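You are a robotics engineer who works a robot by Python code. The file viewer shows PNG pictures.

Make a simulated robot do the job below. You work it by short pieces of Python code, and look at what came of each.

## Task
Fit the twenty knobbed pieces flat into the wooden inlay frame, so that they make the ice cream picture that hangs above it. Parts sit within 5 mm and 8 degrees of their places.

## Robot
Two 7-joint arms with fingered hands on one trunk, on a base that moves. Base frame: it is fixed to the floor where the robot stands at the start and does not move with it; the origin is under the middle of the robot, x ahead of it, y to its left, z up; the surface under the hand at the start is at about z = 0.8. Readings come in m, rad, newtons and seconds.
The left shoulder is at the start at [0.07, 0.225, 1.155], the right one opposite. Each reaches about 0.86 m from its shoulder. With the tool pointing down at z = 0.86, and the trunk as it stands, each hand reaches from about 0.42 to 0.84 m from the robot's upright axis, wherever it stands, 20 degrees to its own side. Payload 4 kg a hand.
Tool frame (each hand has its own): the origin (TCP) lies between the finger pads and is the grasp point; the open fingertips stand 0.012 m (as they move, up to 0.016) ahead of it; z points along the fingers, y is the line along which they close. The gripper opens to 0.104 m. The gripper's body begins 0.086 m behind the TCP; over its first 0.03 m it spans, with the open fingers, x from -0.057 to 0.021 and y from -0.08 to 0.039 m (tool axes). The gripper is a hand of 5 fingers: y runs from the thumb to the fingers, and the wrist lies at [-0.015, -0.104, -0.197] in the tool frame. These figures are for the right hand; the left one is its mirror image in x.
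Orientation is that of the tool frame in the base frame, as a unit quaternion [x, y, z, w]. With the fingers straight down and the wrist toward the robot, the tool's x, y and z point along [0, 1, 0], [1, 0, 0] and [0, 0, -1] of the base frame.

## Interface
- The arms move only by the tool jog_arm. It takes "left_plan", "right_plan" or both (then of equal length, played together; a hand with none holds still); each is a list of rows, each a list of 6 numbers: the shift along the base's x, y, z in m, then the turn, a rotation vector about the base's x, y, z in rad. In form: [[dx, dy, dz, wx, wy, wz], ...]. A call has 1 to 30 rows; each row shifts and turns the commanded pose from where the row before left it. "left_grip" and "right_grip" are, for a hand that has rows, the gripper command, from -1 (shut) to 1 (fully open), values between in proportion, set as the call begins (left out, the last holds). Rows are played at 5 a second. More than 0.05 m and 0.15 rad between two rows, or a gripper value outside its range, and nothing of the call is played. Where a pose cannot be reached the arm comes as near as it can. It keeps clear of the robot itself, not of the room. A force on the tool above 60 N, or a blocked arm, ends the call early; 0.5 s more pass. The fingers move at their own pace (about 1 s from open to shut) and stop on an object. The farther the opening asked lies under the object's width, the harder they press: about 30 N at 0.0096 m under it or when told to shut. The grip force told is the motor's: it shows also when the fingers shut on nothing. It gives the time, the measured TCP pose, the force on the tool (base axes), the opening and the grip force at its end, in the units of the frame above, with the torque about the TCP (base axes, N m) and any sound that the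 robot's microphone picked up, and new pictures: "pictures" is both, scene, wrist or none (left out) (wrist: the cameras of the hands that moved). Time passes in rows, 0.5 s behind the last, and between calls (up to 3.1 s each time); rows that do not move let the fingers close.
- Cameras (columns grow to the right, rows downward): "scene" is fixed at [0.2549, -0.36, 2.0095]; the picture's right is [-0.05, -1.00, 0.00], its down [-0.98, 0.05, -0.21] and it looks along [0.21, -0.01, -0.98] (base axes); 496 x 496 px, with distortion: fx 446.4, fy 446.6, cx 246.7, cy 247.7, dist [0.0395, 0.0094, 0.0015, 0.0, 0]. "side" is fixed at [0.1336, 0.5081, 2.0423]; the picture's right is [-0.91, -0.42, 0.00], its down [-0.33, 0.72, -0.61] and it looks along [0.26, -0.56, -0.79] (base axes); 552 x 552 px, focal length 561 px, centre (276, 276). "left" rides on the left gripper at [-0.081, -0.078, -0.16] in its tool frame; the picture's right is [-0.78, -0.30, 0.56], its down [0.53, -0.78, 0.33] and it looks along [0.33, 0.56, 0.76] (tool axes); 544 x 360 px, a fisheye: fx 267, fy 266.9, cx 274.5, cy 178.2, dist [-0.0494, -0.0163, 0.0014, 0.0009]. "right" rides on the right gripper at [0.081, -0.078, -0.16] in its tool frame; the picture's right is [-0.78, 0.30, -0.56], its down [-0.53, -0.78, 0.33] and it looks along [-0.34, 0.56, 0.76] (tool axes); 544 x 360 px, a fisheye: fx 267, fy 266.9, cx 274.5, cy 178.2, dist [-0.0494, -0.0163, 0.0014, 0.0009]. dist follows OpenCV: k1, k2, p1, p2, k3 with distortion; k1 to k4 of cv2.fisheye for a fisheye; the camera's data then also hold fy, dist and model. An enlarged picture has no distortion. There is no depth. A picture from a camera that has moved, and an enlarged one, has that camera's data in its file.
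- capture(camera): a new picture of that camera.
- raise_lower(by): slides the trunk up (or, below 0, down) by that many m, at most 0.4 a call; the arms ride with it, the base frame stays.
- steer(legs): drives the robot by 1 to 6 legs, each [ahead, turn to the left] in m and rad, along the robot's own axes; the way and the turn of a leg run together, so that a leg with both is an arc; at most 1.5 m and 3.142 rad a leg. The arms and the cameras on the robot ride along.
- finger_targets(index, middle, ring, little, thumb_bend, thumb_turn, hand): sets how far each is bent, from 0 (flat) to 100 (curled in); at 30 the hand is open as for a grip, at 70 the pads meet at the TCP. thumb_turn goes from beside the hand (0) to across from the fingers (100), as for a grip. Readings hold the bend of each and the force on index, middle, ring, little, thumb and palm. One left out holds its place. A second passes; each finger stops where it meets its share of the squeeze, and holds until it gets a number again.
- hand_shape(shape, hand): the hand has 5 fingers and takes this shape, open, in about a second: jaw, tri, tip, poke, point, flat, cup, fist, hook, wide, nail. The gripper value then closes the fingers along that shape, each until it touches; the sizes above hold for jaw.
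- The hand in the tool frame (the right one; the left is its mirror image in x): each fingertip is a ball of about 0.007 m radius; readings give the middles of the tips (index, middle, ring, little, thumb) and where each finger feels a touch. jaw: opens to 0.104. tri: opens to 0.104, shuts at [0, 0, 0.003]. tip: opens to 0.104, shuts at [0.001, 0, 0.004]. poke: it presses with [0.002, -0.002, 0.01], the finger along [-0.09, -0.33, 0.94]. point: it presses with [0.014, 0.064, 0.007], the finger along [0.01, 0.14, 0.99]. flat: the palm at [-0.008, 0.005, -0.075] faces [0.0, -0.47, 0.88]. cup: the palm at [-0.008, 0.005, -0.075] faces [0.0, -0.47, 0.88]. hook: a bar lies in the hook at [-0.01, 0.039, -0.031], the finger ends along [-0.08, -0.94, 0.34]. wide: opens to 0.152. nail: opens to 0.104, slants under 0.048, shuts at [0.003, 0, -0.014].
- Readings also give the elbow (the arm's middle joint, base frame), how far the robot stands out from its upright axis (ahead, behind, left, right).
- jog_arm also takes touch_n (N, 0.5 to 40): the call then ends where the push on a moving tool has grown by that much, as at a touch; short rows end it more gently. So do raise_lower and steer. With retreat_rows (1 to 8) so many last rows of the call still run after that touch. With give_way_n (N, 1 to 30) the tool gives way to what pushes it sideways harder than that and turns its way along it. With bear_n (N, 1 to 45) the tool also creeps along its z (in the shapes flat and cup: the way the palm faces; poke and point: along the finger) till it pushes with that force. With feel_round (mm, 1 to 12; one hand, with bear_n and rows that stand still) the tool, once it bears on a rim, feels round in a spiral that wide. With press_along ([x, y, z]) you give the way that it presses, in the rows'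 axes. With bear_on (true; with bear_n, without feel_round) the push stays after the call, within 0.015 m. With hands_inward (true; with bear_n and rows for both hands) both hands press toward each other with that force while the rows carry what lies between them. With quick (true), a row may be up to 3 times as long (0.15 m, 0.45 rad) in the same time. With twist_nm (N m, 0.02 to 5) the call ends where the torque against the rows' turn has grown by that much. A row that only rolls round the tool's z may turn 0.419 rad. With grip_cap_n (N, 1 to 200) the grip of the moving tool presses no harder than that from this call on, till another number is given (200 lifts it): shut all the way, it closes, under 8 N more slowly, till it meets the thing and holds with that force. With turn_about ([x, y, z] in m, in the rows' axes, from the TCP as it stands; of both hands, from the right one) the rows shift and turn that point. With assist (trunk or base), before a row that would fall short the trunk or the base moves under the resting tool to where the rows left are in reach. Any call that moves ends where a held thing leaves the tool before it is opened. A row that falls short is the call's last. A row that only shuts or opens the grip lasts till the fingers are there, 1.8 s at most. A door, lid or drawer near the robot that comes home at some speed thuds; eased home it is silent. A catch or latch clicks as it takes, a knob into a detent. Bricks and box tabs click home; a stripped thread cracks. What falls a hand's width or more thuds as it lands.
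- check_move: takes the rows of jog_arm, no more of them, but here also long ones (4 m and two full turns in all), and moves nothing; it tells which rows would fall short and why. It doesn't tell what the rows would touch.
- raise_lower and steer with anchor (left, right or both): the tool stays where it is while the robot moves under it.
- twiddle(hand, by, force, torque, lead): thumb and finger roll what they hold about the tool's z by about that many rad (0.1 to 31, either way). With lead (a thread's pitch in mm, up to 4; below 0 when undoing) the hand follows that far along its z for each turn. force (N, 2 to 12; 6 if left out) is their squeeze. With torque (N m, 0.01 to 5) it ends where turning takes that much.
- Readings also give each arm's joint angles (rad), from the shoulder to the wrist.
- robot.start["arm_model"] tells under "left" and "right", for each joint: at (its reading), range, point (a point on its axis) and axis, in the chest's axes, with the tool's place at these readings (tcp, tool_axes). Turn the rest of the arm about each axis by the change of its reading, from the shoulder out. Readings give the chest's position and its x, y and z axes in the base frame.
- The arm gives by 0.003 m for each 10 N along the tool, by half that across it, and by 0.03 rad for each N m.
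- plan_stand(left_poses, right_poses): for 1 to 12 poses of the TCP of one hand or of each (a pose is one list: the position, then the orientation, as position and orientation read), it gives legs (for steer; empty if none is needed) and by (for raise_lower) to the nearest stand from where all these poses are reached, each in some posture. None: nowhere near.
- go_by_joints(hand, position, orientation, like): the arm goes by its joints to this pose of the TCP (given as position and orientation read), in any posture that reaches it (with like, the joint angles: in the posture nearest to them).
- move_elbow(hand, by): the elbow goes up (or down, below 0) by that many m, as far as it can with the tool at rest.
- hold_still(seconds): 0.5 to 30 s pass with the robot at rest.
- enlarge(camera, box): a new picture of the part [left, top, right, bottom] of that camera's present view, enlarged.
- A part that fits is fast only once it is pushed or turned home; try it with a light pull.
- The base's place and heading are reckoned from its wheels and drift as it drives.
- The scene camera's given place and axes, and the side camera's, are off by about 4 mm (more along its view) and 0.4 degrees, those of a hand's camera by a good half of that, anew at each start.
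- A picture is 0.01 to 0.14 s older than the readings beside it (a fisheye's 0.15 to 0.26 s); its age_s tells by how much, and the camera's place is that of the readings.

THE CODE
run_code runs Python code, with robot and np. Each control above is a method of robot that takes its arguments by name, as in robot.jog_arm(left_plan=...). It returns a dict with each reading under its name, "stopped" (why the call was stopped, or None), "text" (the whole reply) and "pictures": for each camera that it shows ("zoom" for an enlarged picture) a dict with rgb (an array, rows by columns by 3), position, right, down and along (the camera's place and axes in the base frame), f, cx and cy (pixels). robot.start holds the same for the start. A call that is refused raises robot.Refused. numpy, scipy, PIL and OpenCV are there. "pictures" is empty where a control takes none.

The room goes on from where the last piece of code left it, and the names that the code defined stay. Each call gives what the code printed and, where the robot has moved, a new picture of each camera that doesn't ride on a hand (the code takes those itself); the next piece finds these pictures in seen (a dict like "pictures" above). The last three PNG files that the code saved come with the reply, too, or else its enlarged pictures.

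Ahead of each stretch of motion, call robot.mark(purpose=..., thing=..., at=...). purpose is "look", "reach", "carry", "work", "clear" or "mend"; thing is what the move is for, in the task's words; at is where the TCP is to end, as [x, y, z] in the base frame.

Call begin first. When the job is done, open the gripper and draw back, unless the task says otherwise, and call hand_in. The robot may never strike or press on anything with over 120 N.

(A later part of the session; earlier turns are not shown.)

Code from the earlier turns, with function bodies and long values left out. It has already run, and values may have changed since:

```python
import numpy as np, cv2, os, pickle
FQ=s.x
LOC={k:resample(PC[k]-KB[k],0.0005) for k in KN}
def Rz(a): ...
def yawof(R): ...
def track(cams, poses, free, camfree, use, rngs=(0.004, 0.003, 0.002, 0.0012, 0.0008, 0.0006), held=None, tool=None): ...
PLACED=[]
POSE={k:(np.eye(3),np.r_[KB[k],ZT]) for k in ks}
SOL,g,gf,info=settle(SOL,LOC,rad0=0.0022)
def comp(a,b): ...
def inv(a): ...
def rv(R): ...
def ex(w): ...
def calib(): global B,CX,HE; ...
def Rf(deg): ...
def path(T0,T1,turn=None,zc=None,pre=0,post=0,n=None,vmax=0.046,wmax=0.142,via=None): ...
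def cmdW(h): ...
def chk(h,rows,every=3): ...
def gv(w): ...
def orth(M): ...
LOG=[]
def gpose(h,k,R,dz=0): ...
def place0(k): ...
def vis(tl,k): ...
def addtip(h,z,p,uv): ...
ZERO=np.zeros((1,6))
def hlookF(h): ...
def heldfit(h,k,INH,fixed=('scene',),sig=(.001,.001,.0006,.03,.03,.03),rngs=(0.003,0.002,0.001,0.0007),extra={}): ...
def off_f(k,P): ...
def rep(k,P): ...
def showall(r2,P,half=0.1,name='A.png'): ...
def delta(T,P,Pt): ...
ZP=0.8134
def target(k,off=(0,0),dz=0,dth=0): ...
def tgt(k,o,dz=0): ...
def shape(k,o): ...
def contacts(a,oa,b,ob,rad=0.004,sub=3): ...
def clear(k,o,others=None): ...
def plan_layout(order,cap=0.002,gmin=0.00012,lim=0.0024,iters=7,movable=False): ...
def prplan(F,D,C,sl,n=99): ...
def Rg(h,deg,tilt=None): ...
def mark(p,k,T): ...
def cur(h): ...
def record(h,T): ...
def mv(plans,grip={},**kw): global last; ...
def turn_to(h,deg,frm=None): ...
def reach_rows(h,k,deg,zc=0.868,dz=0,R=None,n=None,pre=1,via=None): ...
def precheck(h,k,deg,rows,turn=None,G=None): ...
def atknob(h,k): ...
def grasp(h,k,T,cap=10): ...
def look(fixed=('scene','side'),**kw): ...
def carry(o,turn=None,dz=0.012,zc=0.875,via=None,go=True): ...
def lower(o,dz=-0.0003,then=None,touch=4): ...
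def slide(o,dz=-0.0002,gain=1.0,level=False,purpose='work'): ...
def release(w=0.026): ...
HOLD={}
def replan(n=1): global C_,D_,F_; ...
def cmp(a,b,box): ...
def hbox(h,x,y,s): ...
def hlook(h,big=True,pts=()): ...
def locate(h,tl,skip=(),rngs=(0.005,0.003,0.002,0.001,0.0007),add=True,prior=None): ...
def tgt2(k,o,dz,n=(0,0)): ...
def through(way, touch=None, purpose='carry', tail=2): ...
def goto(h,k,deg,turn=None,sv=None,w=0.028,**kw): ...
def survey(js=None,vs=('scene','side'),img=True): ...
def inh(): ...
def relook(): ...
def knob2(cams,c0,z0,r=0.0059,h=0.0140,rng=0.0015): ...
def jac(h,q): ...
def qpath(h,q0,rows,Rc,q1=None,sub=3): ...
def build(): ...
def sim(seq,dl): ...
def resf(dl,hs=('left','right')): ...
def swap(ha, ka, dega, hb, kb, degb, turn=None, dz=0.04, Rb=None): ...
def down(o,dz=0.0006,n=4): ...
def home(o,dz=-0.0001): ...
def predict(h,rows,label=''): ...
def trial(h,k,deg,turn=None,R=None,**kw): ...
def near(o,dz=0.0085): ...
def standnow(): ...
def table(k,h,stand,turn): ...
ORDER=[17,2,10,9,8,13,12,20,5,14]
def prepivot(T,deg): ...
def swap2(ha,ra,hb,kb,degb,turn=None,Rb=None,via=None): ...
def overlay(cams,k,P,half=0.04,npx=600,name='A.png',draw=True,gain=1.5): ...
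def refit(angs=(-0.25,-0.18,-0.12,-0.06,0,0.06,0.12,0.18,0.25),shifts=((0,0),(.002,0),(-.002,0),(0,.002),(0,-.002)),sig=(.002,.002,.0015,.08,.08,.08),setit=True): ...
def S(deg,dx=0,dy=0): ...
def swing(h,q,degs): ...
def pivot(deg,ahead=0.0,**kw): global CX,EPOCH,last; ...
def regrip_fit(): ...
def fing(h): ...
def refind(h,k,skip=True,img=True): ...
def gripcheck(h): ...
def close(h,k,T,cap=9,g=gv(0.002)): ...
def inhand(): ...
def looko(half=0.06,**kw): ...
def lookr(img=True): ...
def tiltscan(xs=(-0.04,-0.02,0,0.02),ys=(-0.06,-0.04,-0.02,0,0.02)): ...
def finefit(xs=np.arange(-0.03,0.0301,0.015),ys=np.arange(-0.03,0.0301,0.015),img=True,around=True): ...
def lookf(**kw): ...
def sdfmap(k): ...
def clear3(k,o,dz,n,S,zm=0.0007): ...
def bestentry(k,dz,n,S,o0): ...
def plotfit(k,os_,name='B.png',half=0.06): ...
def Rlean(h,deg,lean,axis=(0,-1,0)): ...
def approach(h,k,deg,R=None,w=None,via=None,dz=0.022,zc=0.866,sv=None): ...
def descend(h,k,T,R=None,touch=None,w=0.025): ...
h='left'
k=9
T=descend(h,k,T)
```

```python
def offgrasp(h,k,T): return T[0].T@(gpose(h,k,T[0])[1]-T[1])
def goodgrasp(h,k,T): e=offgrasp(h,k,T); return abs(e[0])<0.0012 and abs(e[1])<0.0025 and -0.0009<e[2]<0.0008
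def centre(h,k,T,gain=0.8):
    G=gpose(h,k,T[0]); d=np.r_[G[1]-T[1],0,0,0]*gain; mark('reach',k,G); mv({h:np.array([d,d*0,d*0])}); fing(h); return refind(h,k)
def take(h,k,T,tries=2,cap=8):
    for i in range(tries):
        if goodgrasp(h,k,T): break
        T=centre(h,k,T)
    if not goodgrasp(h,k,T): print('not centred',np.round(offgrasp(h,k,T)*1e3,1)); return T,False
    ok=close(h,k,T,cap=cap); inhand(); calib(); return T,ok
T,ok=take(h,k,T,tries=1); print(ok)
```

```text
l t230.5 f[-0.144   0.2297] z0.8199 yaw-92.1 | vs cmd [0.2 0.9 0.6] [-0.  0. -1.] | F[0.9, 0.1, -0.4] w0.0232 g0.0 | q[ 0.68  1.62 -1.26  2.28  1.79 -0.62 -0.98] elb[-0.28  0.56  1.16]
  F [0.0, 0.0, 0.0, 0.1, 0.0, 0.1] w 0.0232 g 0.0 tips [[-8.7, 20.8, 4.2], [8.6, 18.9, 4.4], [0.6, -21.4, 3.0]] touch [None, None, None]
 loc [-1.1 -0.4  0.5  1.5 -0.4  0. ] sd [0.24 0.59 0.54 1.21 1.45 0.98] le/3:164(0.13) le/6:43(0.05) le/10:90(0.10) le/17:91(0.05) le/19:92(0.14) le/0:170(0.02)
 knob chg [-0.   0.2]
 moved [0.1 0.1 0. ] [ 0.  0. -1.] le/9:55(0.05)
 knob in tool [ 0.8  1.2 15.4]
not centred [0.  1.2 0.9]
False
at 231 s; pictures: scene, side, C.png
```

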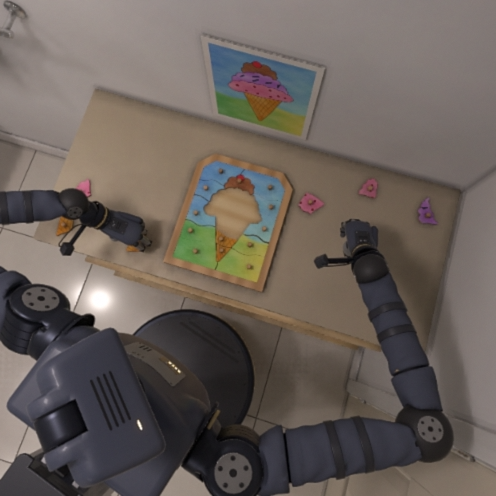

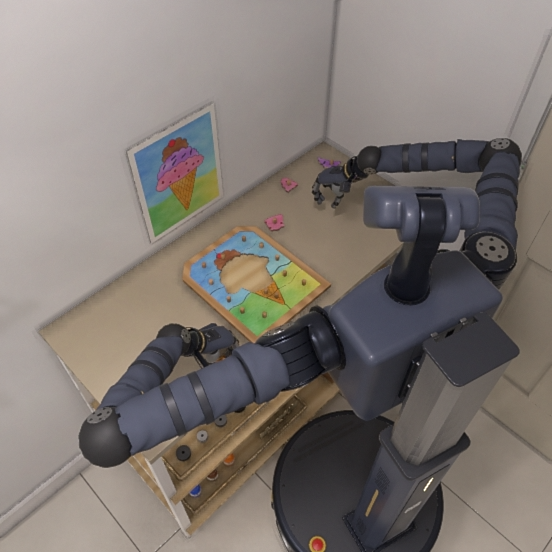

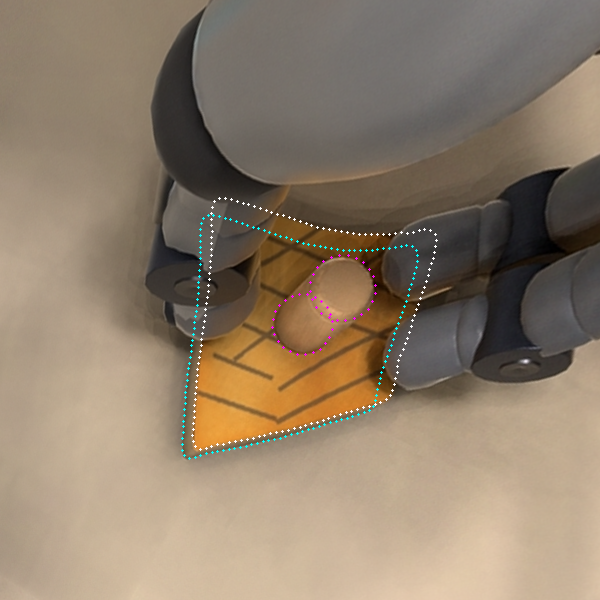

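```python
def close(h,k,T,cap=8,g=gv(0.002),gain=0.7):
    e=offgrasp(h,k,T); e=e*gain*(abs(e)>[0.0008,0.0018,0.0005]); d=T[0]@e; mark('reach',k,T)
    mv({h:np.array([np.r_[d,0,0,0]]+[ZERO[0]]*6) if e.any() else np.zeros((1,6))},{h:g},grip_cap_n=cap); ok=gripcheck(h)
    tl=hlook(h); res,cpw=locate(h,tl,skip=[k],prior=(T[0],T[1]+d),add=False); T=comp(cpw,inv(HE[h])); record(h,T)
    HOLD.update(h=h,k=k,T=T,P=POSE[k],INH=comp(inv(T),POSE[k])); inhand(); calib(); return ok
def hover(o,turn,via=None,zc=0.866,dz=0.013):
    h,k=HOLD['h'],HOLD['k']
    if carry(o,turn=turn,dz=dz,zc=zc,via=via) and not LOG[-1]['stopped']:
        fing(h); look(); refit(angs=(-0.14,-0.07,0,0.07,0.14),shifts=((0,0),)); finefit(np.arange(-0.03,0.031,0.03),np.arange(-0.03,0.031,0.03)); inh(); return True
for o in[(2.6,0.2),(3.5,-1.0),(4,-2)]: print(o,clear(9,np.r_[np.array(o)*1e-3,0]))
if close(h,k,T): hover(np.array([0.004,-0.002,0]),-86.9)
```

```text
(2.6, 0.2) {6: 2.57, 7: 1.96, 10: 1.95}
(3.5, -1.0) {6: 4.02, 7: 3.35, 10: 3.04}
(4, -2) {6: 5.14, 7: 4.44, 10: 3.76}
 l t233.1 f[-0.1432  0.2295] z0.8192 yaw-92.1 | vs cmd [0.9 0.2 0.4] [-3. -1. -0.] | F[-0.4, -0.3, -0.3] w0.0014 g7.8 | q[ 0.67  1.62 -1.26  2.28  1.79 -0.62 -0.98] elb[-0.28  0.56  1.16]
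  F [4.9, 4.9, 0.0, 0.1, 8.1, 0.0] w 0.0014 g 7.8 tips [[-10.0, 9.1, 3.6], [8.3, 5.6, 3.3], [0.0, -10.3, 3.1]] touch [[-6.2, 5.2, 3.8], [3.8, 4.0, 5.1], [-1.4, -4.8, 4.6]]
  knob by tips [-2.   1.4] res [0.1 0.1 0.1] angles [136.  22. -81.]
 loc [ 0.  -0.  -0.1  0.5  0.2  0.2] sd [0.19 0.33 0.3  0.79 1.15 0.8 ] le/3:167(0.14) le/6:44(0.06) le/10:88(0.11) le/17:94(0.07) le/19:92(0.12) le/0:172(0.03)
 knob chg [-1.3 -0.1]
 moved [-1.2 -0.4  0. ] [ 0.  0. 17.] le/9:47(0.06)
in hand [-0.2  2.  14.7] [    1.    13. -1000.] [[-0.01, 0.0091, 0.0036], [0.0083, 0.0056, 0.0033], [0.0, -0.0103, 0.0031]]
16 every row is in reach
 l t236.8 f[-0.0157  0.0158] z0.8390 yaw180.3 | vs cmd [ 1.9  2.  -0.9] [ 2. -2.  6.] | F[0.6, 0.6, -0.5] w0.0014 g7.9 | q[ 1.24  0.39 -1.39  1.22  1.87 -1.81 -1.98] elb[-0.07  0.27  1.06]
 fingers [6.2, 4.4, 0.0, 0.0, 7.9, 0.1]
  F [6.2, 4.4, 0.0, 0.0, 7.9, 0.1] w 0.0014 g 7.9 tips [[-9.1, 7.9, 4.2], [8.9, 5.7, 4.5], [0.0, -10.3, 3.1]] touch [[-6.0, 5.4, 4.7], [4.5, 3.3, 4.5], [-0.7, -5.2, 2.6]]
 loc [-0.7  0.2  0.2  0.1  0.9 -1.7] sd [0.06 0.05 0.08 0.88 0.92 0.44] le/1:27(0.05) le/2:42(0.25) le/3:39(0.26) le/4:73(0.06) le/6:192(0.13) le/7:229(0.07) le/10:26(0.25) le/11:152(0.12) le/15:116(0.10) le/16:55(0.13) le/17:49(0.14) le/19:165(0.12) le/0:143(0.08)
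 held [ -0.17  -0.8    0.09   0.51  -0.76 -16.14] sd [ 0.42  0.3   0.56 27.17 26.17 14.2 ] le/9:48(0.07) si/9:11(0.33)
 tool err [ 1.52  0.78 -1.09] [ 3.1 -1.9  6.7]
piece 9 off X5.66 Y-2.00 th-9.7mrad z11.00 tilt(12,-4) clear {6: 5.71, 7: 4.99, 10: 5.41}
98 0.14 (0, 0) piece 9 off X6.42 Y-1.86 th3.7mrad z11.71 tilt(-26,1) le/9:52(0.09) sc/9:0(0.45) si/9:49(0.12) [ 0.3  0.3  0.9 47.5 33.1 16.8]
96 0.07 (0, 0) piece 9 off X6.27 Y-1.82 th-3.9mrad z11.87 tilt(-16,2) le/9:49(0.06) si/9:50(0.11) [ 0.3  0.3  0.8 46.2 33.7 17.2]
86 0 (0, 0) piece 9 off X6.06 Y-1.79 th-14.8mrad z11.82 tilt(-8,-6) le/9:49(0.06) si/9:41(0.13) [ 0.4  0.3  0.9 47.9 33.6 18.5]
80 -0.07 (0, 0) piece 9 off X5.85 Y-1.76 th-25.1mrad z11.55 tilt(-4,-19) le/9:46(0.06) si/9:42(0.16) [ 0.4  0.4  1.  52.2 41.  18.4]
63 -0.14 (0, 0) piece 9 off X5.57 Y-1.69 th-40.1mrad z11.23 tilt(-3,-31) le/9:40(0.10) si/9:30(0.27) [ 0.4  0.4  1.1 57.4 47.6 21.3]
{7: 4.83}
 fine piece 9 off X6.26 Y-1.70 th-6.8mrad z12.84 tilt(4,30) best 99 sd [3.4 4.5 0.  0.  0.7 0.1] {6: 5.74, 7: 4.79, 10: 5.92}
in hand [ 0.3  1.3 12.7] [ -32.   22. -999.] [[-0.0091, 0.0079, 0.0042], [0.0089, 0.0057, 0.0045], [0.0, -0.0103, 0.0031]]
at 237 s; pictures: scene, side, C.png, A.png
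```

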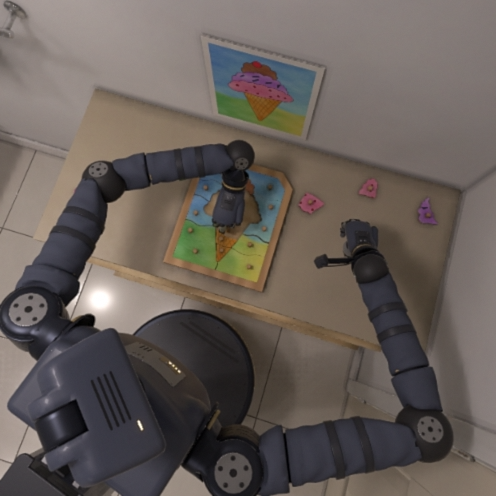

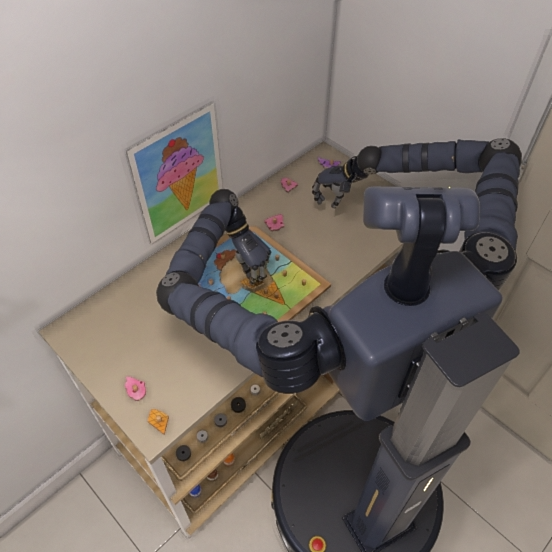

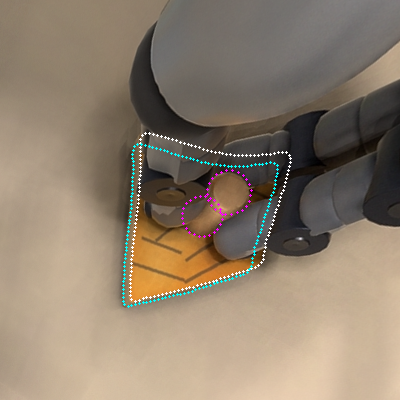

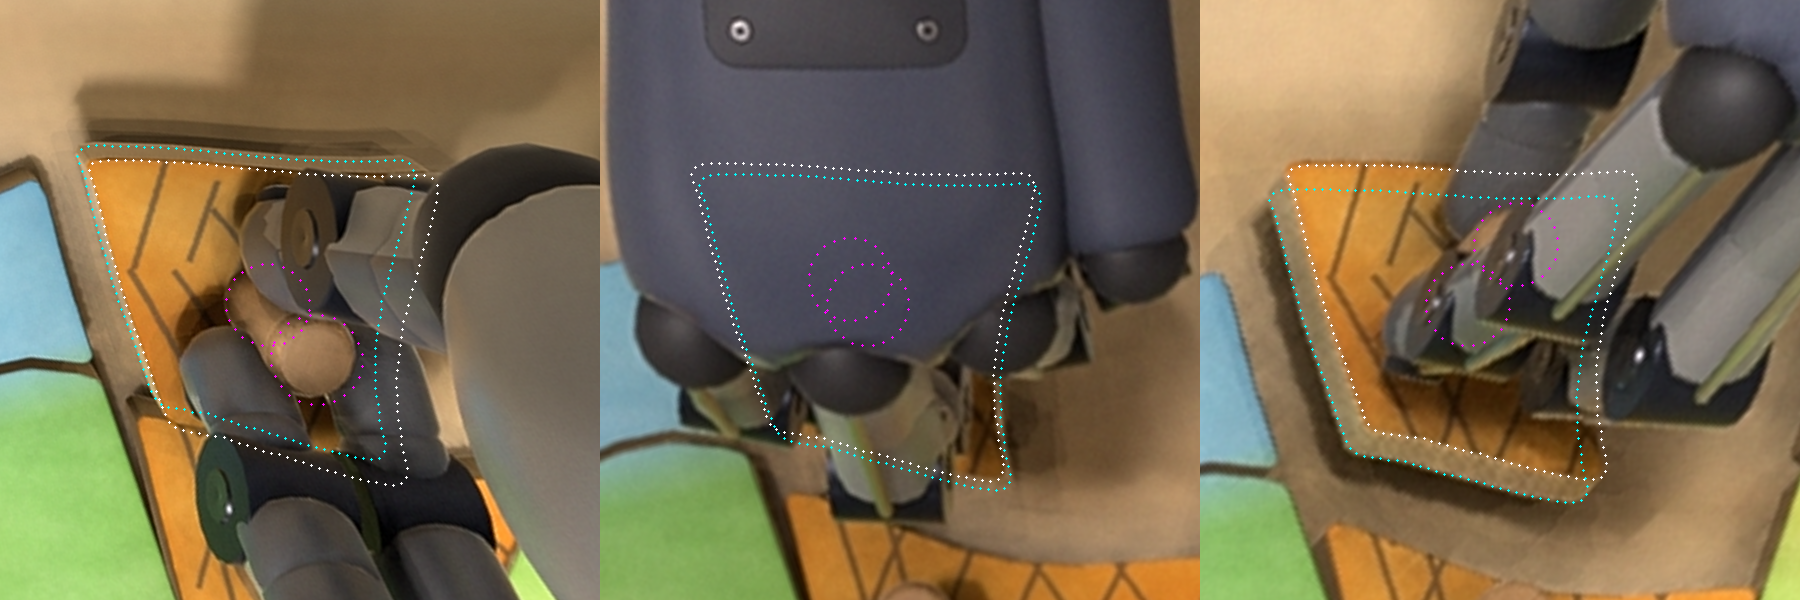

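```python
def setP(o,dz,n=(0,0)):
    HOLD['P']=tgt2(HOLD['k'],o,dz,n); HOLD['INH']=comp(inv(HOLD['T']),HOLD['P'])
def finefit(xs=np.arange(-0.03,0.0301,0.015),ys=np.arange(-0.03,0.0301,0.015),img=True,around=True,sz=0.0006):
    k=HOLD['k']; cams=HOLD['r2']['cams']; P0=HOLD['P']; R0=Rz(yawof(P0[0])); n0=(Rz(-FQ[2])@P0[0][:,2])[:2] if around else np.zeros(2); out=[]
    for nx in xs+n0[0]:
        for ny in ys+n0[1]:
            ps=dict(POSE); ps[k]=(ex(Rz(FQ[2])@[-ny,nx,0])@R0,P0[1])
            for it in range(2):
                r=track(cams,ps,{k:(.003,.003,sz,1e-5,1e-5,.1)},{},{v:[k] for v in cams},rngs=(0.0015,0.001,0.0007),held=k,tool=True)
                ps[k]=(r['poses'][k][0],r['poses'][k][1])
            sc=sum(np.exp(-0.5*(m[3]/0.00018)**2).sum() for m in r['M']); sc*=np.exp(-0.01*(((nx-n0[0])**2+(ny-n0[1])**2)/0.02**2))
            out.append(np.r_[sc,nx,ny,off_f(k,r['poses'][k]),r['poses'][k][1][2]-ZP])
    out=np.array(out); w=np.exp((out[:,0]-out[:,0].max())/(0.04*out[:,0].max()+1)); w/=w.sum(); m=w@out; sd=np.sqrt(w@(out-m)**2)
    P=tgt2(k,m[3:6],m[6],m[1:3]); HOLD.update(P=P,INH=comp(inv(HOLD['T']),P))
    print(' fine',rep(k,P),'best %.0f'%out[:,0].max(),'sd',np.round(sd[1:]*1e3,1),clear(k,off_f(k,P)))
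    if img: overlay(cams,k,P,half=float(np.ptp(LOC[k],axis=0).max())*0.5+0.014)
    return out
setP((0.0062,-0.0017,0.0),0.0123,(0.005,0.0))
through([(tgt2(9,(0.0035,-0.001,0.0),0.0007),4,'v')],touch=5); lookf()
```

```text
l t238.2 f[-0.0195  0.0142] z0.8270 yaw180.3 | vs cmd [-0.3 -0.3 -1. ] [3. 3. 5.] | F[0.8, -1.2, 0.8] w0.0017 g8.0 | q[ 1.22  0.39 -1.4   1.22  1.86 -1.79 -1.99] elb[-0.06  0.27  1.05]
 loc [ 0.1 -0.1 -0.8  0.  -1.3 -0.9] sd [0.05 0.05 0.07 0.95 0.88 0.42] le/1:39(0.06) le/2:20(0.27) le/3:41(0.25) le/4:65(0.04) le/6:188(0.12) le/7:230(0.07) le/10:18(0.31) le/11:151(0.06) le/15:96(0.07) le/16:45(0.09) le/17:35(0.14) le/19:158(0.12) le/0:142(0.07)
 held [-1.000e-02 -1.290e+00 -1.800e-01  3.020e+00 -1.334e+01 -5.425e+01] sd [ 0.41  0.38  0.48 24.96 22.   19.02] le/9:37(0.20) si/9:43(0.23)
 tool err [-0.98 -0.55 -0.71] [1.3 4.5 0.8]
piece 9 off X2.89 Y-2.75 th-53.7mrad z-1.19 tilt(-7,-8) clear {6: 4.9, 7: 5.32, 10: 3.1}
 fine piece 9 off X2.57 Y-1.80 th-116.8mrad z-0.80 tilt(-22,-23) best 89 sd [10.7  7.5  0.2  0.1  2.7  0.1] {6: 3.39, 7: 4.01, 10: 2.02}
in hand [ 0.6  1.3 14. ] [  20.   47. -999.] [[-0.0091, 0.0079, 0.0042], [0.0089, 0.0057, 0.0045], [0.0013, -0.0099, 0.0033]]
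at 238 s; pictures: scene, side, A.png
```

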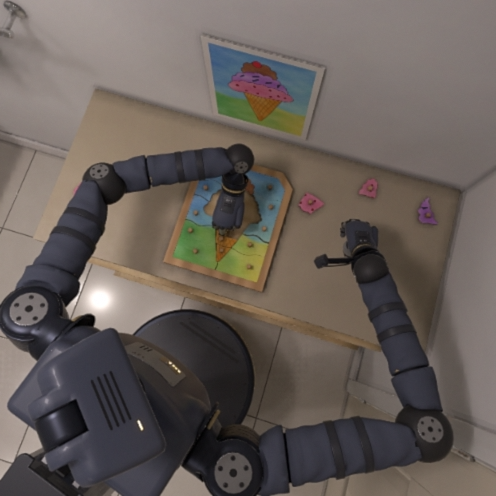

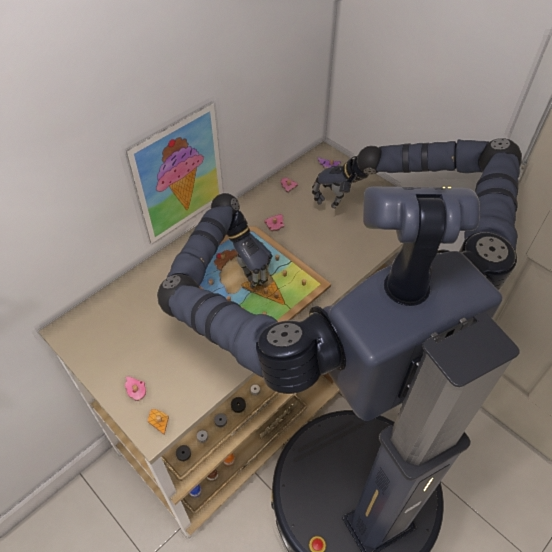

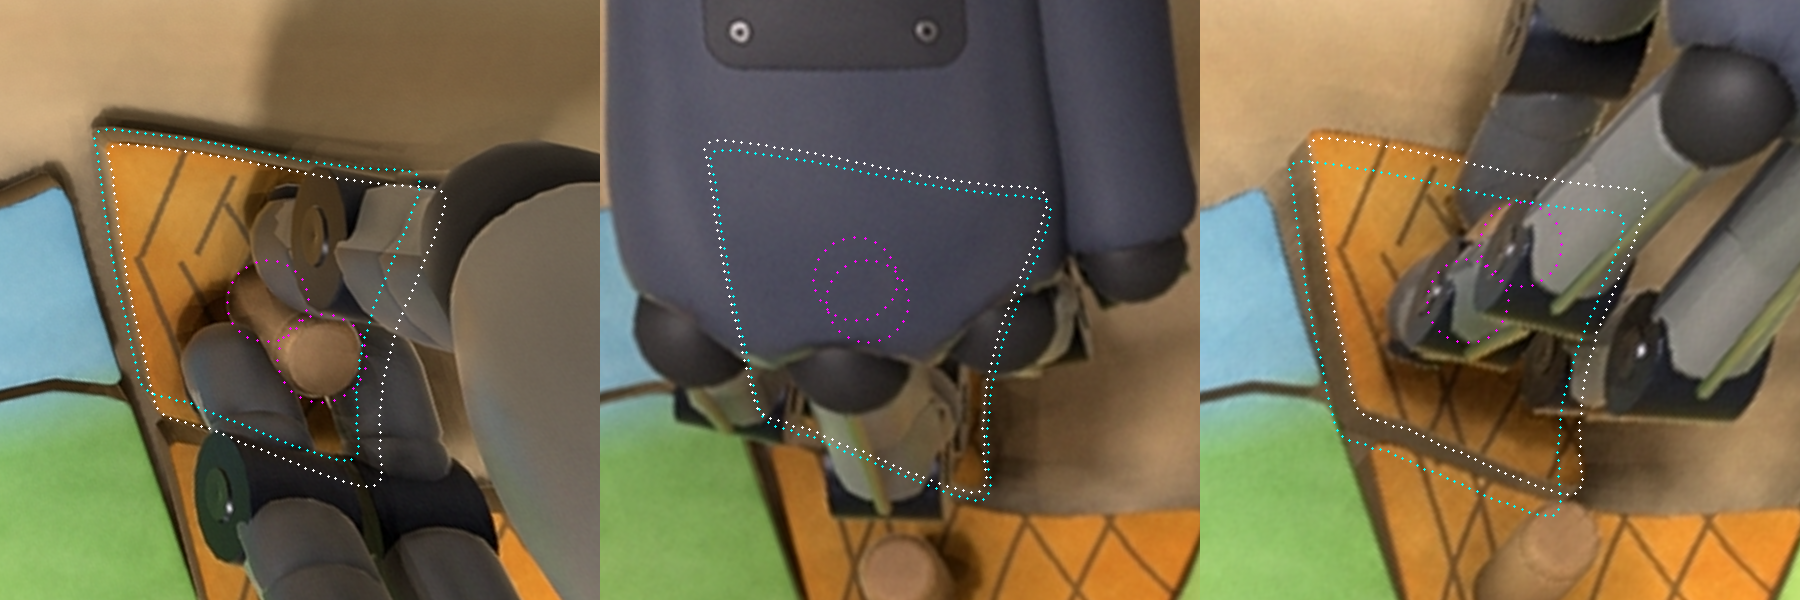

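```python
refit(angs=(-0.04,0,0.04),shifts=((0,0),(0.001,0)),sig=(.002,.002,.0007,.03,.03,.08)); finefit(np.arange(-0.02,0.021,0.02),np.arange(-0.02,0.021,0.02)); inh()
```

```text
109 0.04 (0.001, 0) piece 9 off X2.85 Y-1.63 th-112.2mrad z-0.49 tilt(-27,-29) le/9:54(0.06) si/9:57(0.10) [ 0.3  0.2  0.4 22.5 16.2 10.3]
106 0 (0.001, 0) piece 9 off X2.82 Y-1.62 th-113.6mrad z-0.49 tilt(-27,-29) le/9:54(0.06) si/9:56(0.09) [ 0.3  0.2  0.4 22.5 16.3 10.2]
105 -0.04 (0.001, 0) piece 9 off X2.80 Y-1.62 th-114.7mrad z-0.47 tilt(-26,-29) le/9:54(0.05) si/9:58(0.10) [ 0.3  0.2  0.4 22.6 16.5 10.1]
105 0.04 (0, 0) piece 9 off X2.81 Y-1.63 th-113.2mrad z-0.50 tilt(-27,-29) le/9:54(0.06) si/9:57(0.10) [ 0.3  0.2  0.4 22.6 16.4 10.2]
103 0 (0, 0) piece 9 off X2.79 Y-1.63 th-114.5mrad z-0.49 tilt(-27,-28) le/9:54(0.05) si/9:57(0.10) [ 0.3  0.2  0.4 22.6 16.6 10.2]
{6: 3.38, 7: 3.94, 10: 2.31}
 fine piece 9 off X2.75 Y-1.54 th-117.4mrad z-0.06 tilt(-14,-21) best 106 sd [10.3 12.2  0.1  0.1  2.9  0.2] {6: 3.22, 7: 3.8, 10: 2.09}
in hand [ 0.3  1.1 13.3] [  18.   40. -999.] [[-0.0091, 0.0079, 0.0042], [0.0089, 0.0057, 0.0045], [0.0013, -0.0099, 0.0033]]
at 238 s; pictures: A.png
```

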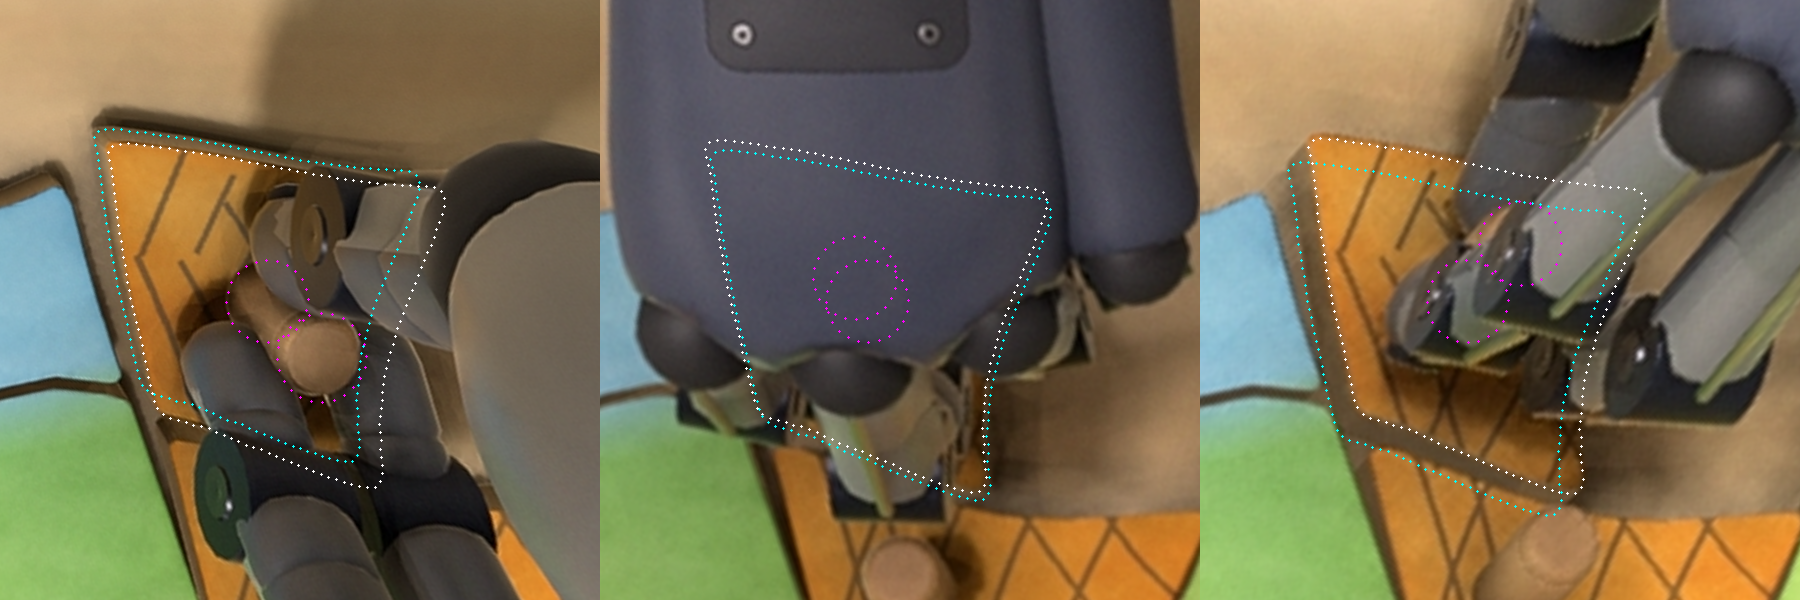

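```python
for o in[(-0.6,1.0,0),(-0.6,0.6,0),(-1,0.6,0),(0,1.2,0)]: print(o,clear(9,np.array(o)*1e-3))
setP((0.00278,-0.00157,-0.115),0.0006,(-0.015,-0.02))
through([(tgt2(9,(0.001,-0.0002,-0.02),0.0002),2,'l'),(tgt2(9,(-0.0008,0.0007,0.005),0.0),2,'l')],purpose='work',grip_cap_n=2.5)
POSE[10]=tgt(10,np.array([-0.0008,0.0006,-0.04])); look(); refit(angs=(-0.05,0,0.05),shifts=((0,0),),sig=(.002,.002,.0005,.02,.02,.08))
```

```text
(-0.6, 1.0, 0) {6: 0.73, 7: 0.43, 10: -1.34}
(-0.6, 0.6, 0) {6: 1.09, 7: 0.82, 10: -1.28}
(-1, 0.6, 0) {6: 0.96, 7: 0.72, 10: -1.67}
(0, 1.2, 0) {6: 0.76, 7: 0.37, 10: -0.78}
 l t239.6 f[-0.0229  0.016 ] z0.8274 yaw186.8 | vs cmd [-0.4 -1.1  0.2] [-3. -7. -2.] | F[-0.1, -1.1, 0.3] w0.0007 g2.6 | q[ 1.19  0.44 -1.36  1.28  1.87 -1.73 -1.9 ] elb[-0.07  0.29  1.05]
 loc [-0.5  0.2 -1.1  1.   0.1 -0.8] sd [0.05 0.05 0.08 0.98 1.01 0.51] le/1:20(0.08) le/2:6(0.22) le/3:51(0.23) le/4:17(0.03) le/6:175(0.13) le/7:207(0.12) le/10:32(0.13) le/11:118(0.09) le/15:59(0.06) le/16:42(0.08) le/17:49(0.11) le/19:162(0.10) le/0:145(0.07)
 held [ 0.08  0.27  0.09  0.87  5.3  23.37] sd [ 0.33  0.18  0.43 22.78 20.3  10.1 ] le/9:50(0.05) sc/9:0(0.59) si/9:50(0.15)
 tool err [-0.15 -0.45 -0.02] [-2.4 -6.9 -6.8]
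piece 9 off X-0.88 Y0.51 th21.6mrad z-0.94 tilt(-2,3) clear {6: 1.25, 7: 0.26, 10: -0.24}
96 -0.05 (0, 0) piece 9 off X-0.81 Y0.54 th25.0mrad z-0.87 tilt(-1,4) le/9:51(0.04) sc/9:0(0.49) si/9:51(0.13) [ 0.3  0.2  0.3 16.9 16.6  9.5]
96 0 (0, 0) piece 9 off X-0.79 Y0.54 th26.2mrad z-0.88 tilt(-2,4) le/9:51(0.04) si/9:50(0.14) [ 0.3  0.2  0.3 16.9 16.6  9.4]
94 0.05 (0, 0) piece 9 off X-0.78 Y0.53 th27.0mrad z-0.89 tilt(-2,3) le/9:50(0.05) si/9:51(0.14) [ 0.3  0.2  0.3 16.9 16.6  9.4]
{6: 1.26, 7: 0.16, 10: -0.19}
at 240 s; pictures: scene, side, A.png
```

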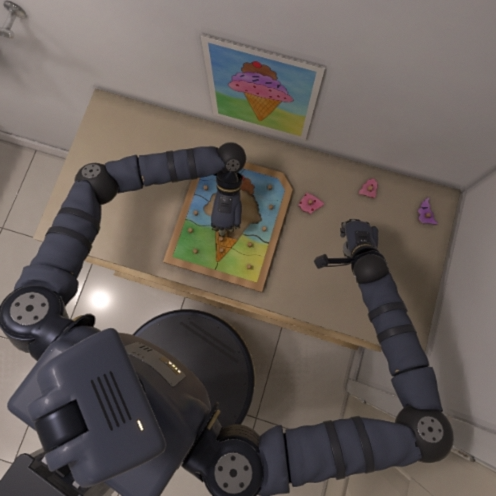

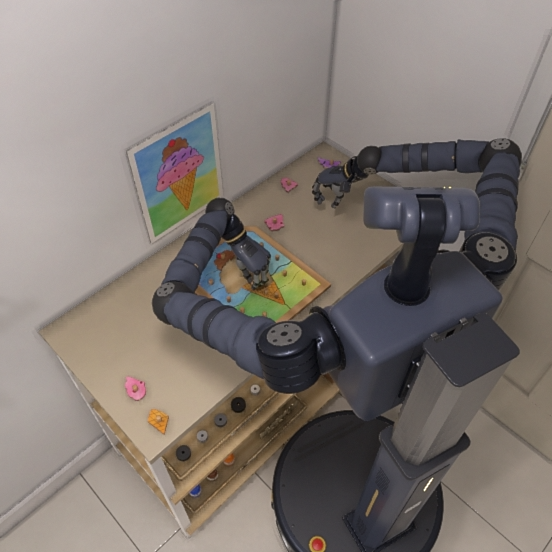

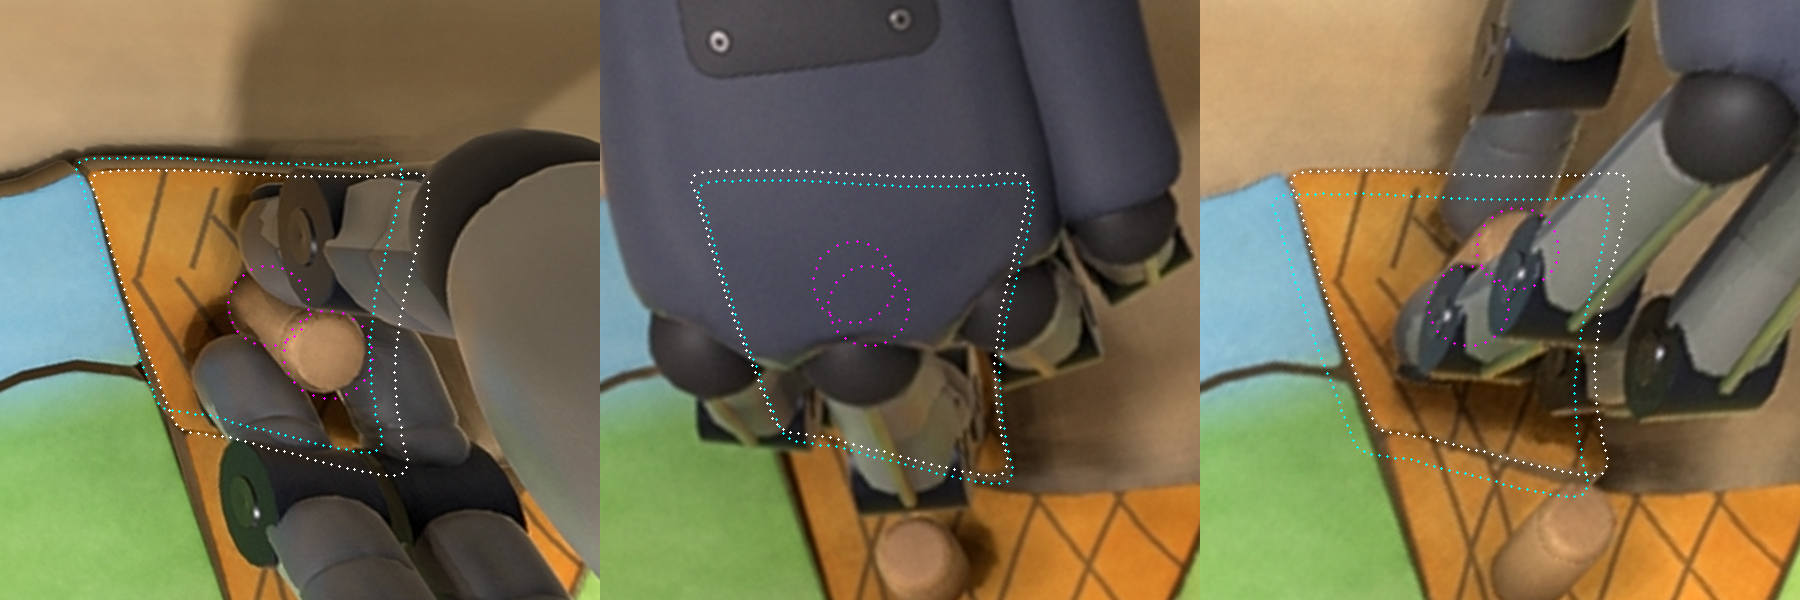

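```python
release(0.02); fing('left')
for d in(-165,-150,-135,-120): trial('left',8,d,turn=150.7)
```

```text
F [0.0, 0.0, 0.0, 0.0, 0.8, 0.1] w 0.022 g 0.0 tips [[-9.1, 17.0, 3.4], [9.2, 17.4, 3.8], [0.4, -21.3, 3.0]] touch [None, None, [-5.2, -25.2, 12.3]]
8 -165 -14 every row is in reach
   joint margins [1.73 0.84 1.15 0.19 0.72 0.24 0.53] elbow zmin 1.00 Ymin 0.29 walls [0.134 0.471] q6 min 0.77
8 -150 1 every row is in reach
   joint margins [1.73 0.79 1.15 0.12 0.67 0.15 0.65] elbow zmin 0.99 Ymin 0.29 walls [0.134 0.444] q6 min 0.70
8 -135 16 every row is in reach
   joint margins [ 1.74  0.73  1.13  0.06  0.6  -0.05  0.75] elbow zmin 0.97 Ymin 0.26 walls [0.134 0.424] q6 min 0.61
8 -120 31 every row is in reach
   joint margins [ 1.72  0.61  1.09  0.    0.53 -0.23  0.86] elbow zmin 0.94 Ymin 0.23 walls [0.134 0.413] q6 min 0.46
at 241 s; pictures: scene, side
```

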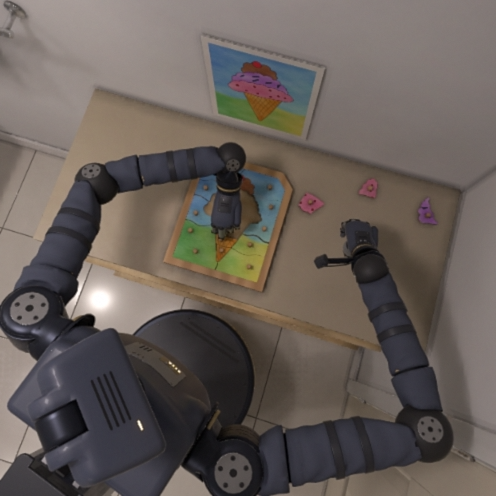

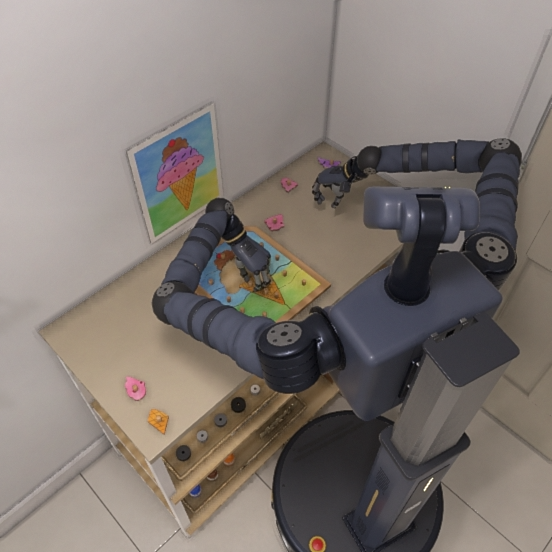

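```python
h='left'; k=8; T=approach(h,k,-165,w=0.024); replan()
```

```text
13 every row is in reach
   joint margins [1.74 0.84 1.19 0.55 0.89 0.24 0.55] elbow zmin 1.05 Ymin 0.29 walls [0.134 0.547] q6 min 1.62
 l t244.3 f[-0.1543  0.437 ] z0.8438 yaw194.9 | vs cmd [-2.2  2.2  1.9] [-3.  1. -3.] | F[0.0, -0.8, 0.9] w0.0229 g0.0 | q[ 0.92  1.7  -1.37  1.9   1.94 -1.62 -2.46] elb[-0.3   0.57  1.17]
 loc [-1.2  1.2 -0.4 -0.3 -0.3 -0.5] sd [0.49 0.89 1.56 8.71 9.13 7.32] le/5:80(0.03)
 knob chg [-0.4  0. ]
 moved [-0.3 -0.  -0. ] [0. 0. 1.] le/8:91(0.06)
 knob in tool [ 4.1 -4.4 38.2]
  frame chg [-0.    0.   -0.03] sc/0:412(0.08) si/0:517(0.05)
  piece 10 off X-0.98 Y0.89 th-50.0mrad z-0.93 tilt(0,-3) chg [ -0.2   0.3 -10. ] sd [0.05 0.06 0.2  4.6 ] 
  piece 9 off X-3.06 Y1.37 th25.3mrad z-1.00 tilt(-0,0) chg [-2.3  0.8  0.3] sd [ 0.12  0.12  0.5  19.69] UNSEEN
  offs {18: [0.5, -0.5, -5.3], 16: [1.1, -0.7, 0.8], 19: [-0.3, 0.5, -0.3], 4: [0.8, 0.1, 0.7], 6: [-1.4, 0.4, -0.5], 3: [-0.4, -0.8, -6.1], 11: [0.8, 0.5, -0.7], 15: [2.0, -0.6, 2.9], 1: [-0.8, -0.6, -7.2], 7: [-0.7, 0.4, -7.9], 17: [-1.2, -0.1, -31.5], 2: [1.5, -0.5, -20.2], 10: [-1.0, 0.9, -50.0], 9: [-0.8, 0.5, 25.1]}
 8 final [-0.   0.   5.2] drop [0.6 0.  5.2] clear 1.21
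 clearances {8: 1.2, 13: 2.0, 12: 0.9, 20: 1.3, 5: 1.4, 14: 1.5} slack 0.00
at 244 s; pictures: scene, side, C.png, B.png
```

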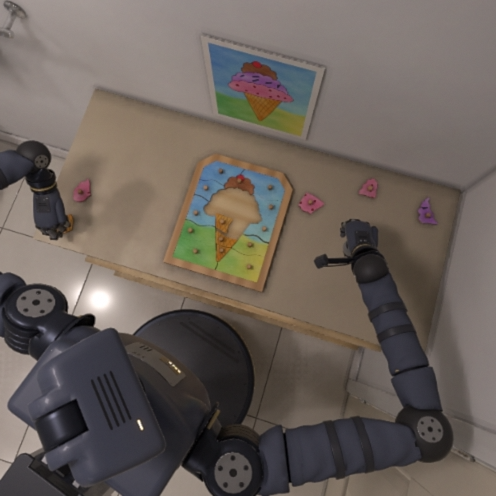

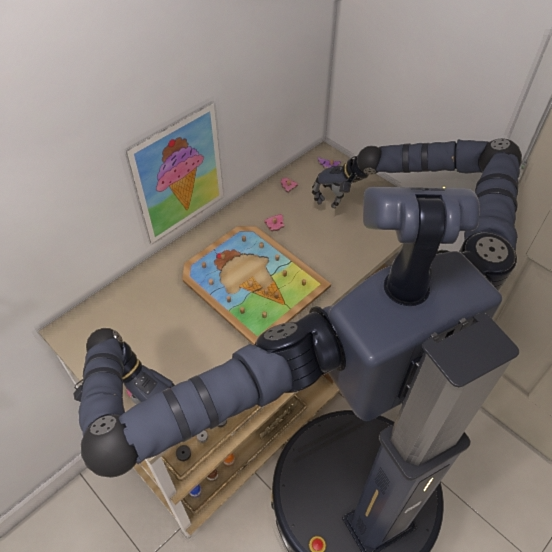

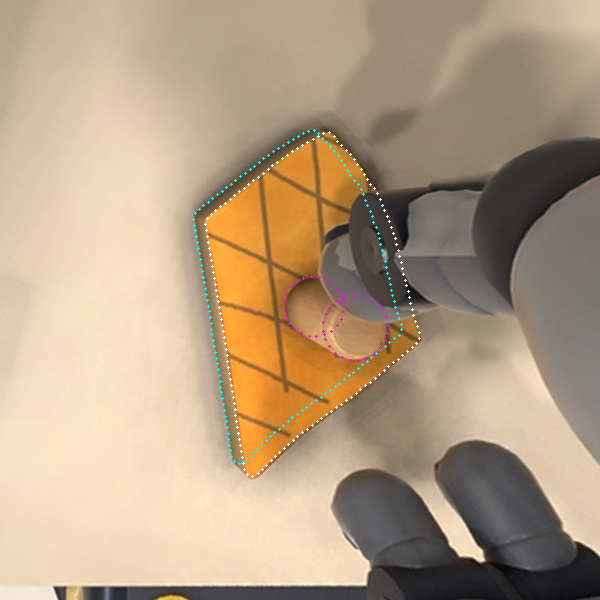

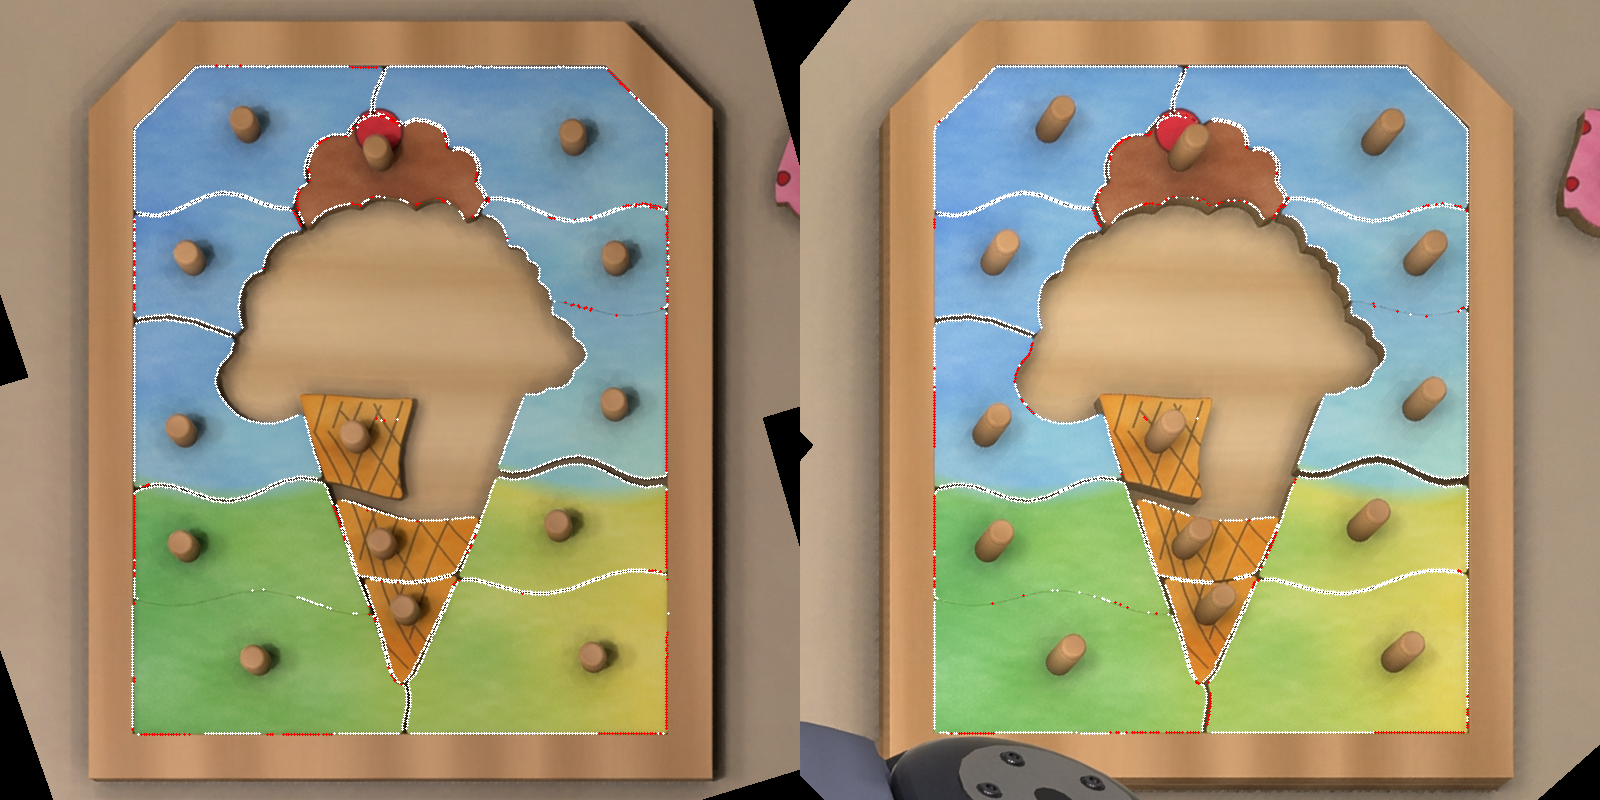

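```python
POSE[9]=tgt(9,np.array([0.0085,0.0038,0.01])); survey([9],img=False); survey([9,10]); print(clear(9,off_f(9,POSE[9])))
T=descend(h,k,T)
```

```text
frame chg [ 0.   -0.    0.02] sc/0:411(0.08) si/0:520(0.05)
  piece 9 off X6.87 Y3.47 th1.4mrad z-1.11 tilt(-0,-1) chg [-1.6 -0.3 -8.6] sd [0.06 0.06 0.24 7.34] 
  offs {18: [0.5, -0.5, -5.3], 16: [1.1, -0.7, 0.7], 19: [-0.3, 0.5, -0.3], 4: [0.8, 0.1, 0.7], 6: [-1.4, 0.4, -0.5], 3: [-0.4, -0.8, -6.1], 11: [0.8, 0.5, -0.7], 15: [2.0, -0.6, 2.9], 1: [-0.8, -0.6, -7.2], 7: [-0.7, 0.4, -7.9], 17: [-1.2, -0.1, -31.5], 2: [1.5, -0.6, -20.2], 10: [-1.0, 0.9, -50.0], 9: [6.9, 3.5, 1.4]}
  frame chg [-0. -0.  0.] sc/0:411(0.08) si/0:521(0.05)
  piece 9 off X6.88 Y3.48 th-2.7mrad z-1.06 tilt(-0,-0) chg [ 0.   0.  -4.1] sd [0.06 0.05 0.23 6.72] 
  offs {18: [0.5, -0.5, -5.3], 16: [1.1, -0.7, 0.7], 19: [-0.3, 0.5, -0.3], 4: [0.8, 0.1, 0.7], 6: [-1.4, 0.4, -0.5], 3: [-0.4, -0.7, -6.1], 11: [0.8, 0.5, -0.7], 15: [2.0, -0.6, 2.9], 1: [-0.8, -0.6, -7.2], 7: [-0.7, 0.4, -7.9], 17: [-1.2, -0.1, -31.5], 2: [1.5, -0.5, -20.3], 10: [-1.0, 0.9, -51.3], 9: [6.9, 3.5, -2.7]}
{6: 2.09, 7: -0.03}
 descend [  3.8  -3.7 -23.7   0.    0.    0. ]
 l t245.4 f[-0.1469  0.434 ] z0.8177 yaw194.9 | vs cmd [ 0.4  0.1 -1. ] [ 0.  1. -2.] | F[0.3, 0.3, 0.1] w0.0236 g0.0 | q[ 0.89  1.64 -1.39  1.85  1.92 -1.58 -2.47] elb[-0.29  0.56  1.16]
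  F [0.0, 0.0, 0.0, 0.0, 0.1, 0.0] w 0.0236 g 0.0 tips [[-8.8, 19.0, 3.6], [8.8, 18.7, 4.7], [0.4, -21.1, 3.5]] touch [None, None, None]
 loc [-1.1  0.3  0.4 -0.3 -0.6  0. ] sd [0.34 0.9  1.37 8.56 9.23 7.4 ] le/5:82(0.03)
 knob chg [0.6 0.1]
 moved [0.5 0.  0. ] [ 0. -0. -3.] le/8:58(0.14)
 knob in tool [-1.2  1.9 12.9]
at 245 s; pictures: scene, side, B.png, C.png
```

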